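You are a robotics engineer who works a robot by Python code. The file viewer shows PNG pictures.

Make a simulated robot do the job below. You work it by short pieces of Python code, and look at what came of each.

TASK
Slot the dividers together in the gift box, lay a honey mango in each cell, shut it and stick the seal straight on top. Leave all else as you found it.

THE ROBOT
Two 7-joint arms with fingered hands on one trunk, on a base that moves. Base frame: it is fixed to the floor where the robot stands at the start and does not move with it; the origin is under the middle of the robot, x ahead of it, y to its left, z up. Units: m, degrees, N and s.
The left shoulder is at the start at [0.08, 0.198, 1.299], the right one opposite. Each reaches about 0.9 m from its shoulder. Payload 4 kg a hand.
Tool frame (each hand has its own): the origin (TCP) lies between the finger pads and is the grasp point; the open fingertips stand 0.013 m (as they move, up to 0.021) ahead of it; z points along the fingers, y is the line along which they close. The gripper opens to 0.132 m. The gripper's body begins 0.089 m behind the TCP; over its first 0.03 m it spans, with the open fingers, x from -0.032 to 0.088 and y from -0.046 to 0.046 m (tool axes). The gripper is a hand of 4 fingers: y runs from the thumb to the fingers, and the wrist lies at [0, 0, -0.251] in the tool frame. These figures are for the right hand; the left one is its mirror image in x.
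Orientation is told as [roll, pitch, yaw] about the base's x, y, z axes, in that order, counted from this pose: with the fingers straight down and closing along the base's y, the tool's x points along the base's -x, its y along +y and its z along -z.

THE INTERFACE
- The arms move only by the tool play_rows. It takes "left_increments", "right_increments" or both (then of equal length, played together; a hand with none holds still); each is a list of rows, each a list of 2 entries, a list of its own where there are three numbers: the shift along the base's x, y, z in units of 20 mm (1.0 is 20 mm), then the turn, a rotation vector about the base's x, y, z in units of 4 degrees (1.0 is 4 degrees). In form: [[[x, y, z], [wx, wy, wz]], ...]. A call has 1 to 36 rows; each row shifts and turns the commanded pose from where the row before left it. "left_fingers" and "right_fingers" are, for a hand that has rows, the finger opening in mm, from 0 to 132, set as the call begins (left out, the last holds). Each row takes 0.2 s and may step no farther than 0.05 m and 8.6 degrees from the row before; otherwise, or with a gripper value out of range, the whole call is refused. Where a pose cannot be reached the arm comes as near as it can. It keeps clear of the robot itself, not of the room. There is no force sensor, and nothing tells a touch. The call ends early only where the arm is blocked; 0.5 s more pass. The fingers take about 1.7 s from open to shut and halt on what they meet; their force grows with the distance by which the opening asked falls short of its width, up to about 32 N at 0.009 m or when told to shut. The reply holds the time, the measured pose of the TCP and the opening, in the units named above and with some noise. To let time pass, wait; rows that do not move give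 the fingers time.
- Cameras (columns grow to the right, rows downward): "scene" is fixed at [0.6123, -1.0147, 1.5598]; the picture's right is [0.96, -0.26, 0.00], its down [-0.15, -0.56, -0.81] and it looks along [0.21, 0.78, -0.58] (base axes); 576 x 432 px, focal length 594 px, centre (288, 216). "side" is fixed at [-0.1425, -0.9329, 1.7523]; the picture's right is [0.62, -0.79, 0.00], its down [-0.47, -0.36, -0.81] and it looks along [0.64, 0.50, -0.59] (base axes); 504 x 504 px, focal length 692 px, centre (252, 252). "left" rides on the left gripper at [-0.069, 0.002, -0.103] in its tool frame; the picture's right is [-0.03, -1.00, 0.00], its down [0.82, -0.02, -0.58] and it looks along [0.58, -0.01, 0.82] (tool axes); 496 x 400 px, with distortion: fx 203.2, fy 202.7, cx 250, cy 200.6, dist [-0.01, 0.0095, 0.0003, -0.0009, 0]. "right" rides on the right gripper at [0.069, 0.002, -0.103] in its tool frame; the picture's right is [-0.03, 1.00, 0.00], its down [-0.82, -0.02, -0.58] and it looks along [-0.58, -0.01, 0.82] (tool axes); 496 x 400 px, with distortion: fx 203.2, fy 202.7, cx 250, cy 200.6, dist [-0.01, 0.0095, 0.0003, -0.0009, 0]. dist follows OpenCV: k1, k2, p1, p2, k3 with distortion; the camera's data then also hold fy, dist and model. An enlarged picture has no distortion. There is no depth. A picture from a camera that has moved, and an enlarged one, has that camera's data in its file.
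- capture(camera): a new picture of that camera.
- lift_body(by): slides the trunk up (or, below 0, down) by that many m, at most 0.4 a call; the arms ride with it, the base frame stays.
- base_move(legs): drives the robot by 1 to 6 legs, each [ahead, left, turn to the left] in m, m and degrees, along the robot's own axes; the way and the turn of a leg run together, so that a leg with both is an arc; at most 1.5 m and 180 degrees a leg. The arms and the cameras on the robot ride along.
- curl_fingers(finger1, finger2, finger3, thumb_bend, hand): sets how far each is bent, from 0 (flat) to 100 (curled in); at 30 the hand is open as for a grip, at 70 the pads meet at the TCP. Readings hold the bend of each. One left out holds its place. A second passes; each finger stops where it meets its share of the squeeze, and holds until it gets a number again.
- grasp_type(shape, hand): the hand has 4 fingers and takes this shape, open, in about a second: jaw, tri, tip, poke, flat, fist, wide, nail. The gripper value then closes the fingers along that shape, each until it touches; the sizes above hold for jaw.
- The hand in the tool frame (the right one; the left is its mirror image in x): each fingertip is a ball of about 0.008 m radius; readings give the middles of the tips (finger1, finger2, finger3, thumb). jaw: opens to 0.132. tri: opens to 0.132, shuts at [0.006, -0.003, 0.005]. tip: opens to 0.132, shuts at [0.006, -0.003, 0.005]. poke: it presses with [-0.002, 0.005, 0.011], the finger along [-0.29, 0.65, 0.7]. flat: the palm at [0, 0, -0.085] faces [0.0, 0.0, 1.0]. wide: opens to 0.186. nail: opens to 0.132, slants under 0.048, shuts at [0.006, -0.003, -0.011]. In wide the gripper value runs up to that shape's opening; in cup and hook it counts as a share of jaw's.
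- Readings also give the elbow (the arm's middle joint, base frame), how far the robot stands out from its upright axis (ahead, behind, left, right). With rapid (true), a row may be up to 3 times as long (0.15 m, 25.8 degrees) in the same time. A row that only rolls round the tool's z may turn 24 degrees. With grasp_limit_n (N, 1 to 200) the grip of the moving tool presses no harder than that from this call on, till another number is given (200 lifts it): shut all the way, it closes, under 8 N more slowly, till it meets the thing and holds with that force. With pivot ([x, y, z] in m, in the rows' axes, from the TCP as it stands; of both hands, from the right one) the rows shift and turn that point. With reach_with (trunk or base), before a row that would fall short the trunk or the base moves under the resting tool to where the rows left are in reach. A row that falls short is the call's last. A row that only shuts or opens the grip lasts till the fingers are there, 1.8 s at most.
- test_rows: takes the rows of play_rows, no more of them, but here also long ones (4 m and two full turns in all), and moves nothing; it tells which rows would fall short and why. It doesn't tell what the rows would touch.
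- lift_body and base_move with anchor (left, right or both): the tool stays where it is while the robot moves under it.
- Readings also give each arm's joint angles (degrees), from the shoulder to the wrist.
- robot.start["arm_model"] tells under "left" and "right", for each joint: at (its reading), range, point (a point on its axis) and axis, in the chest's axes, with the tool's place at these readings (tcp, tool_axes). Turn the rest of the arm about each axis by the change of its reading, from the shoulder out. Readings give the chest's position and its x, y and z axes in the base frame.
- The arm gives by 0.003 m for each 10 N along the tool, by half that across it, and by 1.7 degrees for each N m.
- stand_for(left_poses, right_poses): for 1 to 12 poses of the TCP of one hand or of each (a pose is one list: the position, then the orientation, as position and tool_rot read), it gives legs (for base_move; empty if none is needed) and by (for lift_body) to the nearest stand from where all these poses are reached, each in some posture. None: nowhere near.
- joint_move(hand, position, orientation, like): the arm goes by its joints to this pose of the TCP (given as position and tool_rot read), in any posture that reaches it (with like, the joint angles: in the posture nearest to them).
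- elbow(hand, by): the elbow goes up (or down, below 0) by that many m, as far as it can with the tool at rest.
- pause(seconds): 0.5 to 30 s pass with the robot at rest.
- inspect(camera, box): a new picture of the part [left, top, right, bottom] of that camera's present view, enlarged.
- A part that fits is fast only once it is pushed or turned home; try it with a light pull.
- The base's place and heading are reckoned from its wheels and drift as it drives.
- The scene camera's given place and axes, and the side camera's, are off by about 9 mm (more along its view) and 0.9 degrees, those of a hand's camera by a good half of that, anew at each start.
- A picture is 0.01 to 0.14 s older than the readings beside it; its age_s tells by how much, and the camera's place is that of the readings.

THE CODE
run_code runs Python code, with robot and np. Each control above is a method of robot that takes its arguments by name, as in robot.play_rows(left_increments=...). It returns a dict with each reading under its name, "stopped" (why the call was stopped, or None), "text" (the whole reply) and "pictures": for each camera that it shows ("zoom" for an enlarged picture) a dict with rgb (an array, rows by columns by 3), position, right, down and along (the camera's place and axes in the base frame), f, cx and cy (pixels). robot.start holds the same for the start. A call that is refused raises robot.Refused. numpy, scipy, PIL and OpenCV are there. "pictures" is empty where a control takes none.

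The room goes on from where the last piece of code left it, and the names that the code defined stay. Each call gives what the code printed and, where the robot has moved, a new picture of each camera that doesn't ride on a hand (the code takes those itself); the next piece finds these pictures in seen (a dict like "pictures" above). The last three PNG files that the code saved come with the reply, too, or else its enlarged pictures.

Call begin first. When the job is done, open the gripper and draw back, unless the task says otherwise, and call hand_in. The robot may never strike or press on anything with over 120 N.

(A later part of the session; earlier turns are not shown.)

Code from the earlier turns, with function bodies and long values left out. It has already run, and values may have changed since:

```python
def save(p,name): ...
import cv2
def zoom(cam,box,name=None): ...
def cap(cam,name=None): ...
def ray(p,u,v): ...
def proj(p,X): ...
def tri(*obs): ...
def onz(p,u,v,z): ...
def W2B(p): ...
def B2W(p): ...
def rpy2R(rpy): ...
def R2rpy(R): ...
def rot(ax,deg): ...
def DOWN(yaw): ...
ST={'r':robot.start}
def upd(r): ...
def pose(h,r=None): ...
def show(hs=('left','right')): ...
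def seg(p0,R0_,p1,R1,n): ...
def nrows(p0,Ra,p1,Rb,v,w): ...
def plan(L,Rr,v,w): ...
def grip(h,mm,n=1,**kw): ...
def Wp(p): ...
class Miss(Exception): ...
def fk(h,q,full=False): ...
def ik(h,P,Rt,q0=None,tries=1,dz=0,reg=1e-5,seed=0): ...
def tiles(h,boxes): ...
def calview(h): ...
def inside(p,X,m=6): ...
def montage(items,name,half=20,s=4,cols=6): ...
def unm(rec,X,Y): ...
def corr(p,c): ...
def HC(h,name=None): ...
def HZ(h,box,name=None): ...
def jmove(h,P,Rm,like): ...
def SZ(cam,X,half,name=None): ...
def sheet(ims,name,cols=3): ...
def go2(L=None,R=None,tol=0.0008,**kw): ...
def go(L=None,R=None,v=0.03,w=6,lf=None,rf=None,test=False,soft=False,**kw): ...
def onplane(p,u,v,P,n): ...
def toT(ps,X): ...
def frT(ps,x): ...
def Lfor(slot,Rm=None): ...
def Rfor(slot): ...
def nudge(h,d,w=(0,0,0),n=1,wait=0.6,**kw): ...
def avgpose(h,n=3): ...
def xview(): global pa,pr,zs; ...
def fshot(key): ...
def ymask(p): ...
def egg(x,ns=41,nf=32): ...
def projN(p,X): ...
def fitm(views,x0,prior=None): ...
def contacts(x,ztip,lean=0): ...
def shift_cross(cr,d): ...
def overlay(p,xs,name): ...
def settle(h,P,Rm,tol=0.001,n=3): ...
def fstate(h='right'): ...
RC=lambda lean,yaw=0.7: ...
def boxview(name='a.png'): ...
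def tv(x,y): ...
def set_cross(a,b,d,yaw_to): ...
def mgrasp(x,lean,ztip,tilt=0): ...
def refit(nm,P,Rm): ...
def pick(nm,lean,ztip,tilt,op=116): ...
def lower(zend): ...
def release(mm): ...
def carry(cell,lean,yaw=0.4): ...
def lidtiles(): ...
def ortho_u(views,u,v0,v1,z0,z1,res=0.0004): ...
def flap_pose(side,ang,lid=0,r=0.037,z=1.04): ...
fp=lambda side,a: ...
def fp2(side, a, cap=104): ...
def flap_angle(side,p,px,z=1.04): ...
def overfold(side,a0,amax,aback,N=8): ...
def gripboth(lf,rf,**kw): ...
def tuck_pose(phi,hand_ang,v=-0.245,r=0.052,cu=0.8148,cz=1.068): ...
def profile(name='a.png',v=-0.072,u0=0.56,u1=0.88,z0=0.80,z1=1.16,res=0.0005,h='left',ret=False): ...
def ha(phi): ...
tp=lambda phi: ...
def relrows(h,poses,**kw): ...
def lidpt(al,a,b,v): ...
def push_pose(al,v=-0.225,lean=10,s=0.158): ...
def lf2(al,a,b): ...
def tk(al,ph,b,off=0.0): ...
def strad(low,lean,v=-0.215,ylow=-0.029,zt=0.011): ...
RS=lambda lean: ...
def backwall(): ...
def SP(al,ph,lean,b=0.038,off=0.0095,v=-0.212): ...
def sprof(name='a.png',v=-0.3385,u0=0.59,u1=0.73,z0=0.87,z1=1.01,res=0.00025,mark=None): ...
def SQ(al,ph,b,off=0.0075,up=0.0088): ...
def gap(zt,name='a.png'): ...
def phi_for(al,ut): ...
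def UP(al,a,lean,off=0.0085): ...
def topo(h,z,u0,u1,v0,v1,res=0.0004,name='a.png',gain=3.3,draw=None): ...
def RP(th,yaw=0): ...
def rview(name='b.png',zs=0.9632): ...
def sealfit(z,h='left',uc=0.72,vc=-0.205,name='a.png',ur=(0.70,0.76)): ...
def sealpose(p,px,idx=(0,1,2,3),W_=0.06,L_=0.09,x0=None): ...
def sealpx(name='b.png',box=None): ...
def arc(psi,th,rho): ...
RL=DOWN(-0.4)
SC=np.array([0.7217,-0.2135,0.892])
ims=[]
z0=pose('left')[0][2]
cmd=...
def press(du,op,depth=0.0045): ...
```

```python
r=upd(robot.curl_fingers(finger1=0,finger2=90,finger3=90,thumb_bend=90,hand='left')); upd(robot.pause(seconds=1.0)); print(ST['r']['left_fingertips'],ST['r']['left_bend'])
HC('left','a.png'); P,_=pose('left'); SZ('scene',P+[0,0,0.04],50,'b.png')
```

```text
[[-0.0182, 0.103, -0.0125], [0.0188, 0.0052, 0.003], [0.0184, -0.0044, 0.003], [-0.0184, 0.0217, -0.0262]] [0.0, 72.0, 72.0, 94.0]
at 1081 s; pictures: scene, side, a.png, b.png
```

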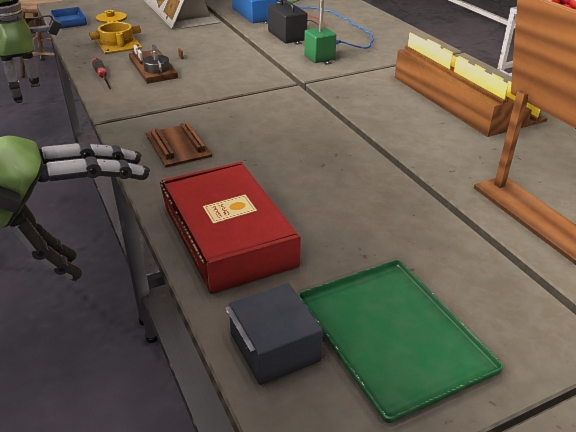

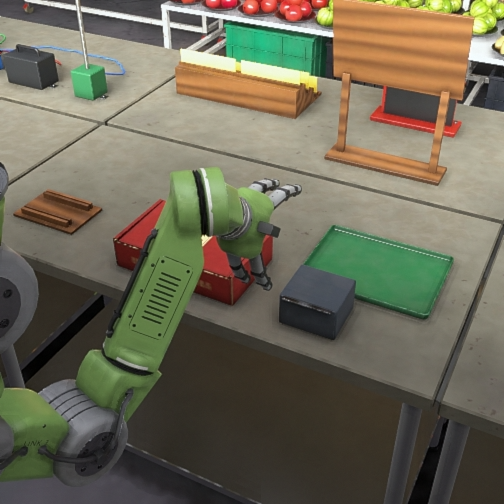

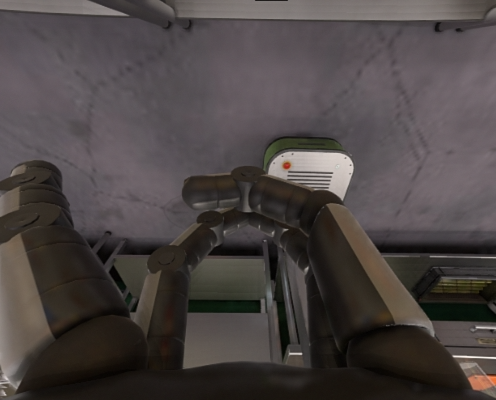

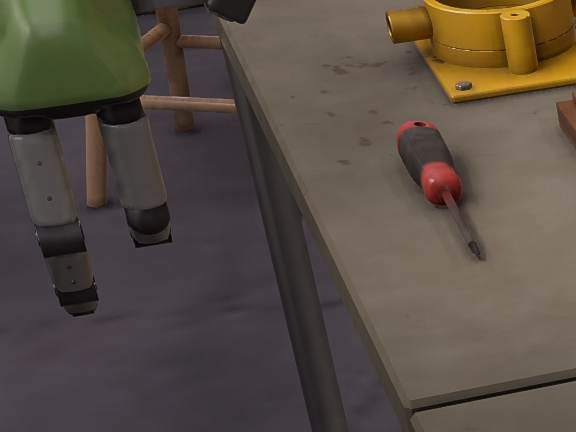

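```python
r=upd(robot.grasp_type(shape='wide',hand='left')); print(ST['r']['left_fingertips'],ST['r']['left_gripper_width'])
r=upd(robot.base_move(legs=[[0.20,0,0]])); print(r['stopped'])
go(L=[([0.72,-0.05,1.05],DOWN(0)),([0.745,-0.206,1.01],DOWN(-0.3))]); upd(robot.pause(seconds=1)); show()
def rel():
    o,us,vs=topo('left',0.892,0.61,0.83,-0.37,-0.04); g=o.astype(float)
    m=(g[...,1]>0.62*g[...,0])&(g[...,1]>90)&(g[...,0]>g[...,2]*1.25); m&=(abs(us-0.722)<0.06)[:,None]&(abs(vs+0.21)<0.05)[None,:]
    c=max(cv2.findContours(m.astype(np.uint8),cv2.RETR_EXTERNAL,cv2.CHAIN_APPROX_NONE)[0],key=cv2.contourArea); (x,y),(w,h),a=cv2.minAreaRect(c)
    sc=np.array([us[0]-y*0.0004,vs[0]-x*0.0004]); i=int(np.argmin(abs(us-0.77))); red=(g[i-10:i+10,:,0]-g[i-10:i+10,:,1]).mean(0); br=g[i-10:i+10,:,0].mean(0)
    jl=np.argmin(br[55:95])+55; jr=np.argmin(br[735:775])+735
    print('seal centre',sc.round(4),'size',round(w*0.4,1),round(h*0.4,1),'angle',round(a,2),'lid gaps v',vs[jl].round(4),vs[jr].round(4),'offset',round(sc[1]-(vs[jl]+vs[jr])/2,4)); return sc
sc=rel()
```

```text
[[-0.0175, 0.1008, -0.0111], [0.018, 0.1011, -0.0102], [0.0184, -0.1002, -0.0117], [-0.0175, -0.099, -0.0136]] 0.1832
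None
OFF left [-0.001  -0.0028 -0.0009] 0.3
left W [ 0.7433 -0.2075  1.0097] rpyW [ 0.1  0.  -0.1] w 0.1854 j [-16.4, 32.9, 52.5, 14.1, 42.9, -123.5, 149.8] elb [ 0.4468 -0.117   1.2483]
right W [ 0.6655 -0.5198  1.1593] rpyW [ 49.7  -0.1 -89.9] w 0.1322 j [16.3, -19.1, 57.9, 104.4, 51.5, -115.9, 28.4] elb [ 0.2711 -0.456   1.1002]
t 1088.0 base [0.1571, -0.2134, 9.8] chest [ 0.1178 -0.2374  1.3677]
seal centre [ 0.7248 -0.2143] size 60.4 89.1 angle 0.35 lid gaps v -0.0704 -0.3432 offset -0.0075
at 1088 s; pictures: scene, side, a.png
```

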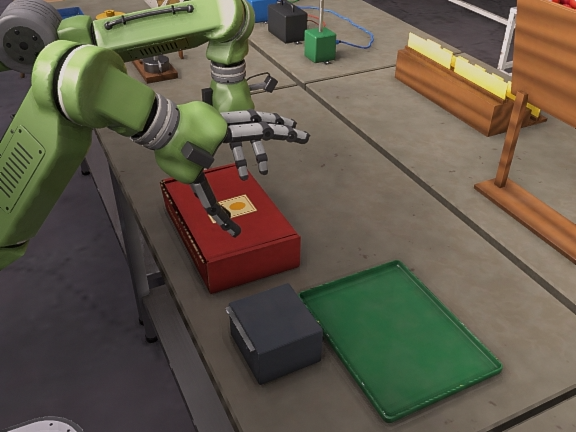

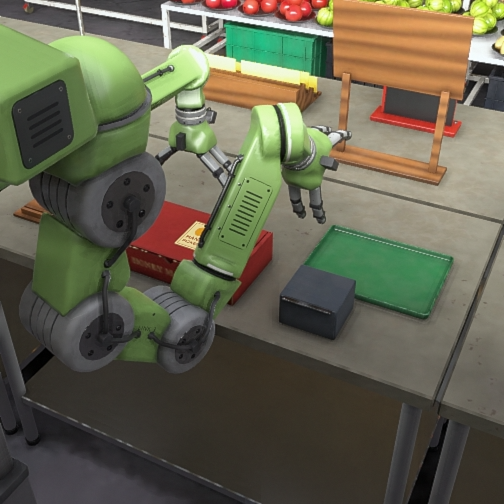

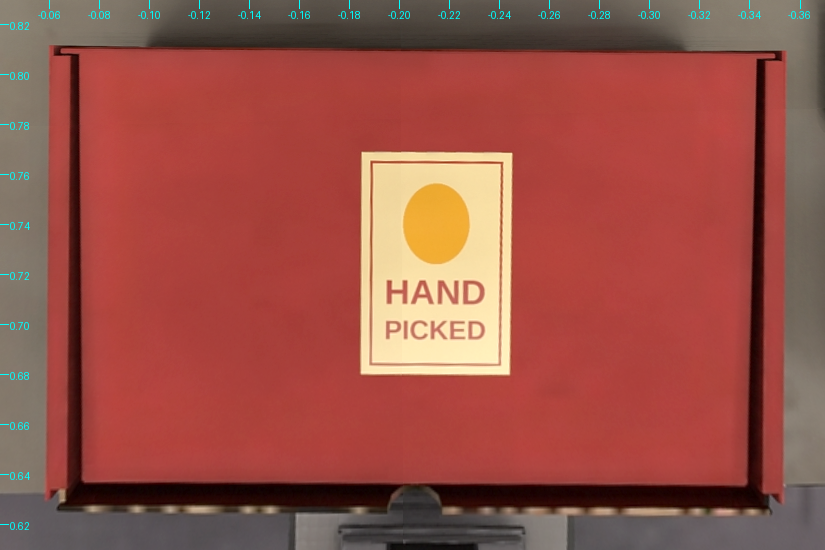

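```python
Rt=rot('x',-10)@DOWN(-0.3); tl=np.array([0,-0.0996,-0.0125]); TP=lambda v,z:np.array([sc[0],v,z])-Rt@tl
go(L=[(TP(-0.219,0.99),Rt),(TP(-0.219,0.93),Rt),(TP(-0.219,0.908),Rt)],v=0.015); print(settle('left',TP(-0.219,0.908),Rt))
def tips():
    P,Rm=pose('left'); return [(P+Rm@np.array(t)).round(4).tolist() for t in ST['r']['left_fingertips'][2:]]
print(tips()); nudge('left',[0,0,-0.0105],n=5); print(pose('left')[0],tips()); i0=HZ('left',[330,90,496,240])['rgb']
nudge('left',[0,0.007,0],n=7); print(pose('left')[0],tips()); i1=HZ('left',[330,90,496,240])['rgb']
nudge('left',[0,0,0.015],n=4); sheet([i0,i1],'b.png',2)
go(L=[(TP(-0.212,0.99),Rt),([0.745,-0.206,1.01],DOWN(-0.3))],v=0.02); upd(robot.pause(seconds=1)); sc2=rel()
```

```text
[-0.0005 -0.0008 -0.0001]
[[0.707, -0.2211, 0.9071], [0.7423, -0.2208, 0.9103]]
[ 0.7242 -0.1216  0.8684] [[0.7057, -0.2205, 0.9007], [0.7418, -0.219, 0.9003]]
[ 0.726  -0.1157  0.8698] [[0.7072, -0.2127, 0.8998], [0.7444, -0.2117, 0.9016]]
seal centre [ 0.7252 -0.2138] size 88.8 60.4 angle 90.0 lid gaps v -0.0696 -0.3428 offset -0.0076
at 1105 s; pictures: scene, side, b.png, a.png
```

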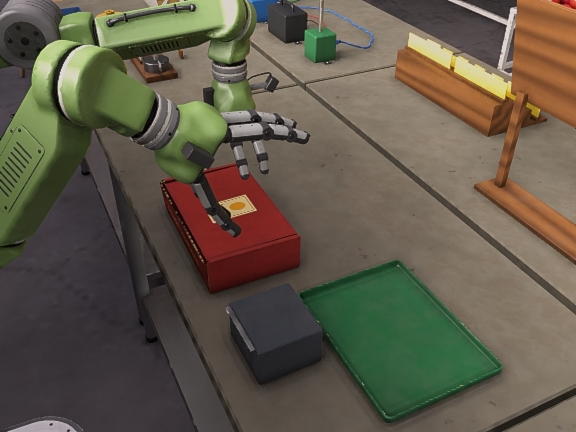

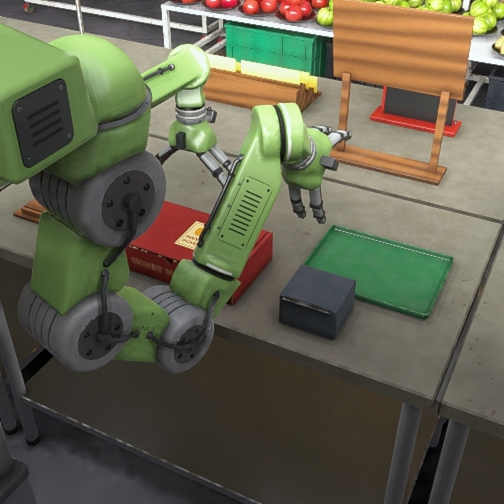

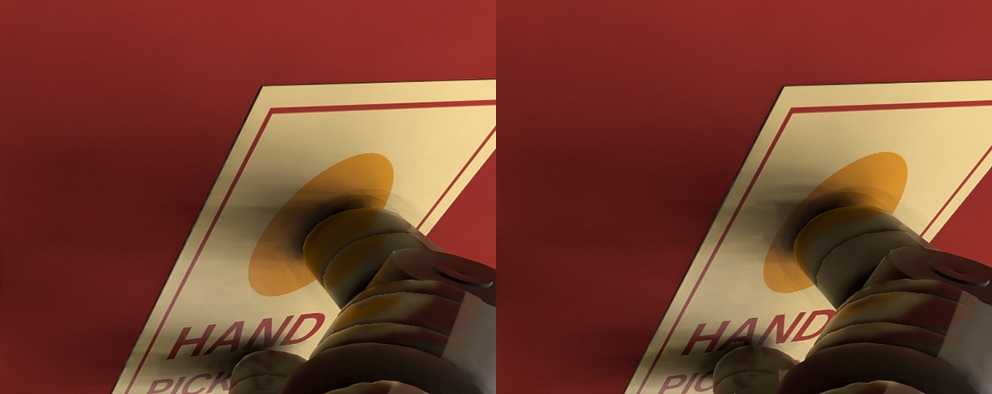

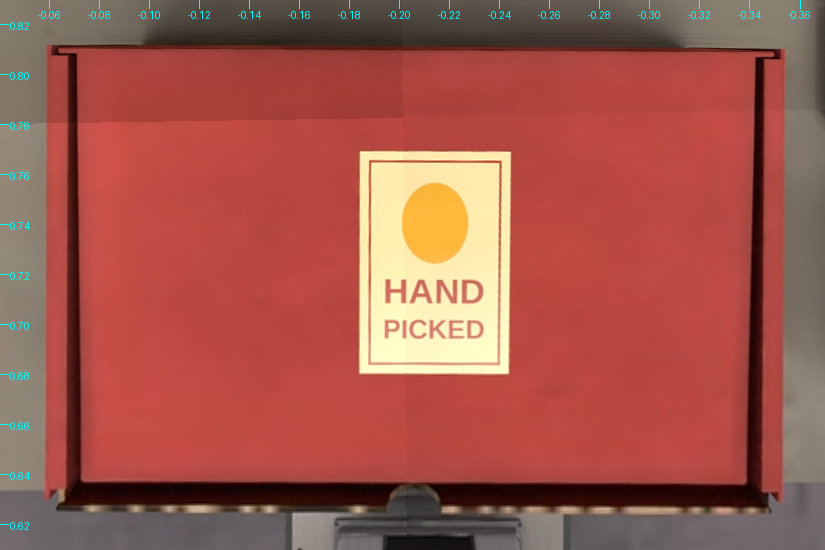

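```python
r=upd(robot.grasp_type(shape='jaw',hand='left'))
go(L=[([0.72,-0.05,1.05],DOWN(0)),([0.63,0.08,1.06],DOWN(0))],lf=132)
r=upd(robot.base_move(legs=[[-0.25,0.25,0]])); print(r['stopped']); upd(robot.pause(seconds=5)); show()
zoom('scene',[150,150,320,300],'a.png'); zoom('side',[110,180,290,320],'b.png')
```

```text
None
left W [0.3725 0.3456 1.0597] rpyW [ 0.2 -0.2  0. ] w 0.1316 j [16.1, -6.1, 92.0, 27.5, 60.9, -149.0, 135.4] elb [0.0844 0.2689 1.2233]
right W [ 0.4077 -0.2529  1.1596] rpyW [ 49.8  -0.1 -89.8] w 0.1322 j [16.2, -21.4, 61.1, 102.1, 50.4, -113.9, 27.1] elb [ 0.0072 -0.1927  1.1026]
t 1116.8 base [-0.1421, 0.0054, 9.5] chest [-0.1402  0.0284  1.3661]
at 1117 s; pictures: scene, side, a.png, b.png
```

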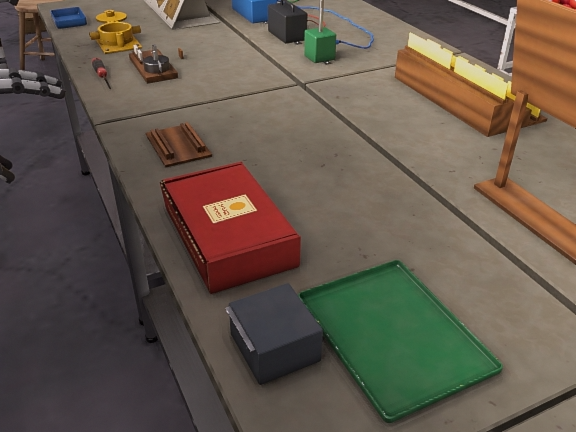

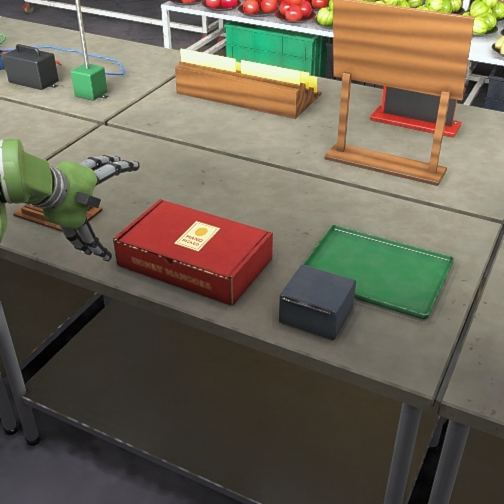

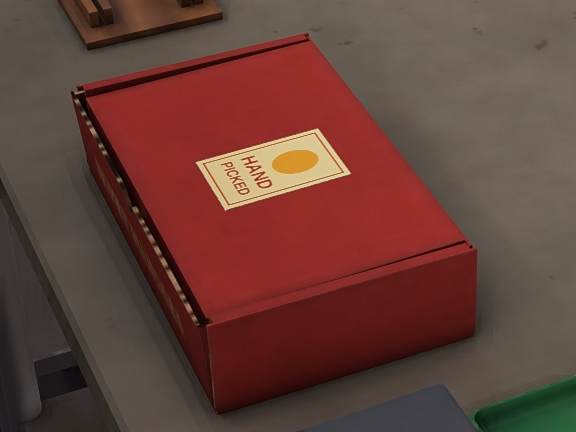

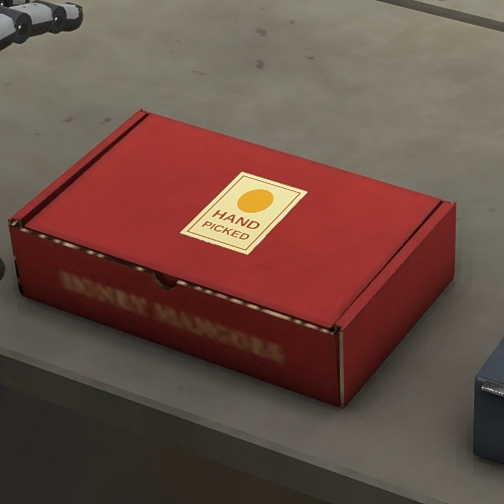

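Request:
hand_in()

```text
Handed in.
```

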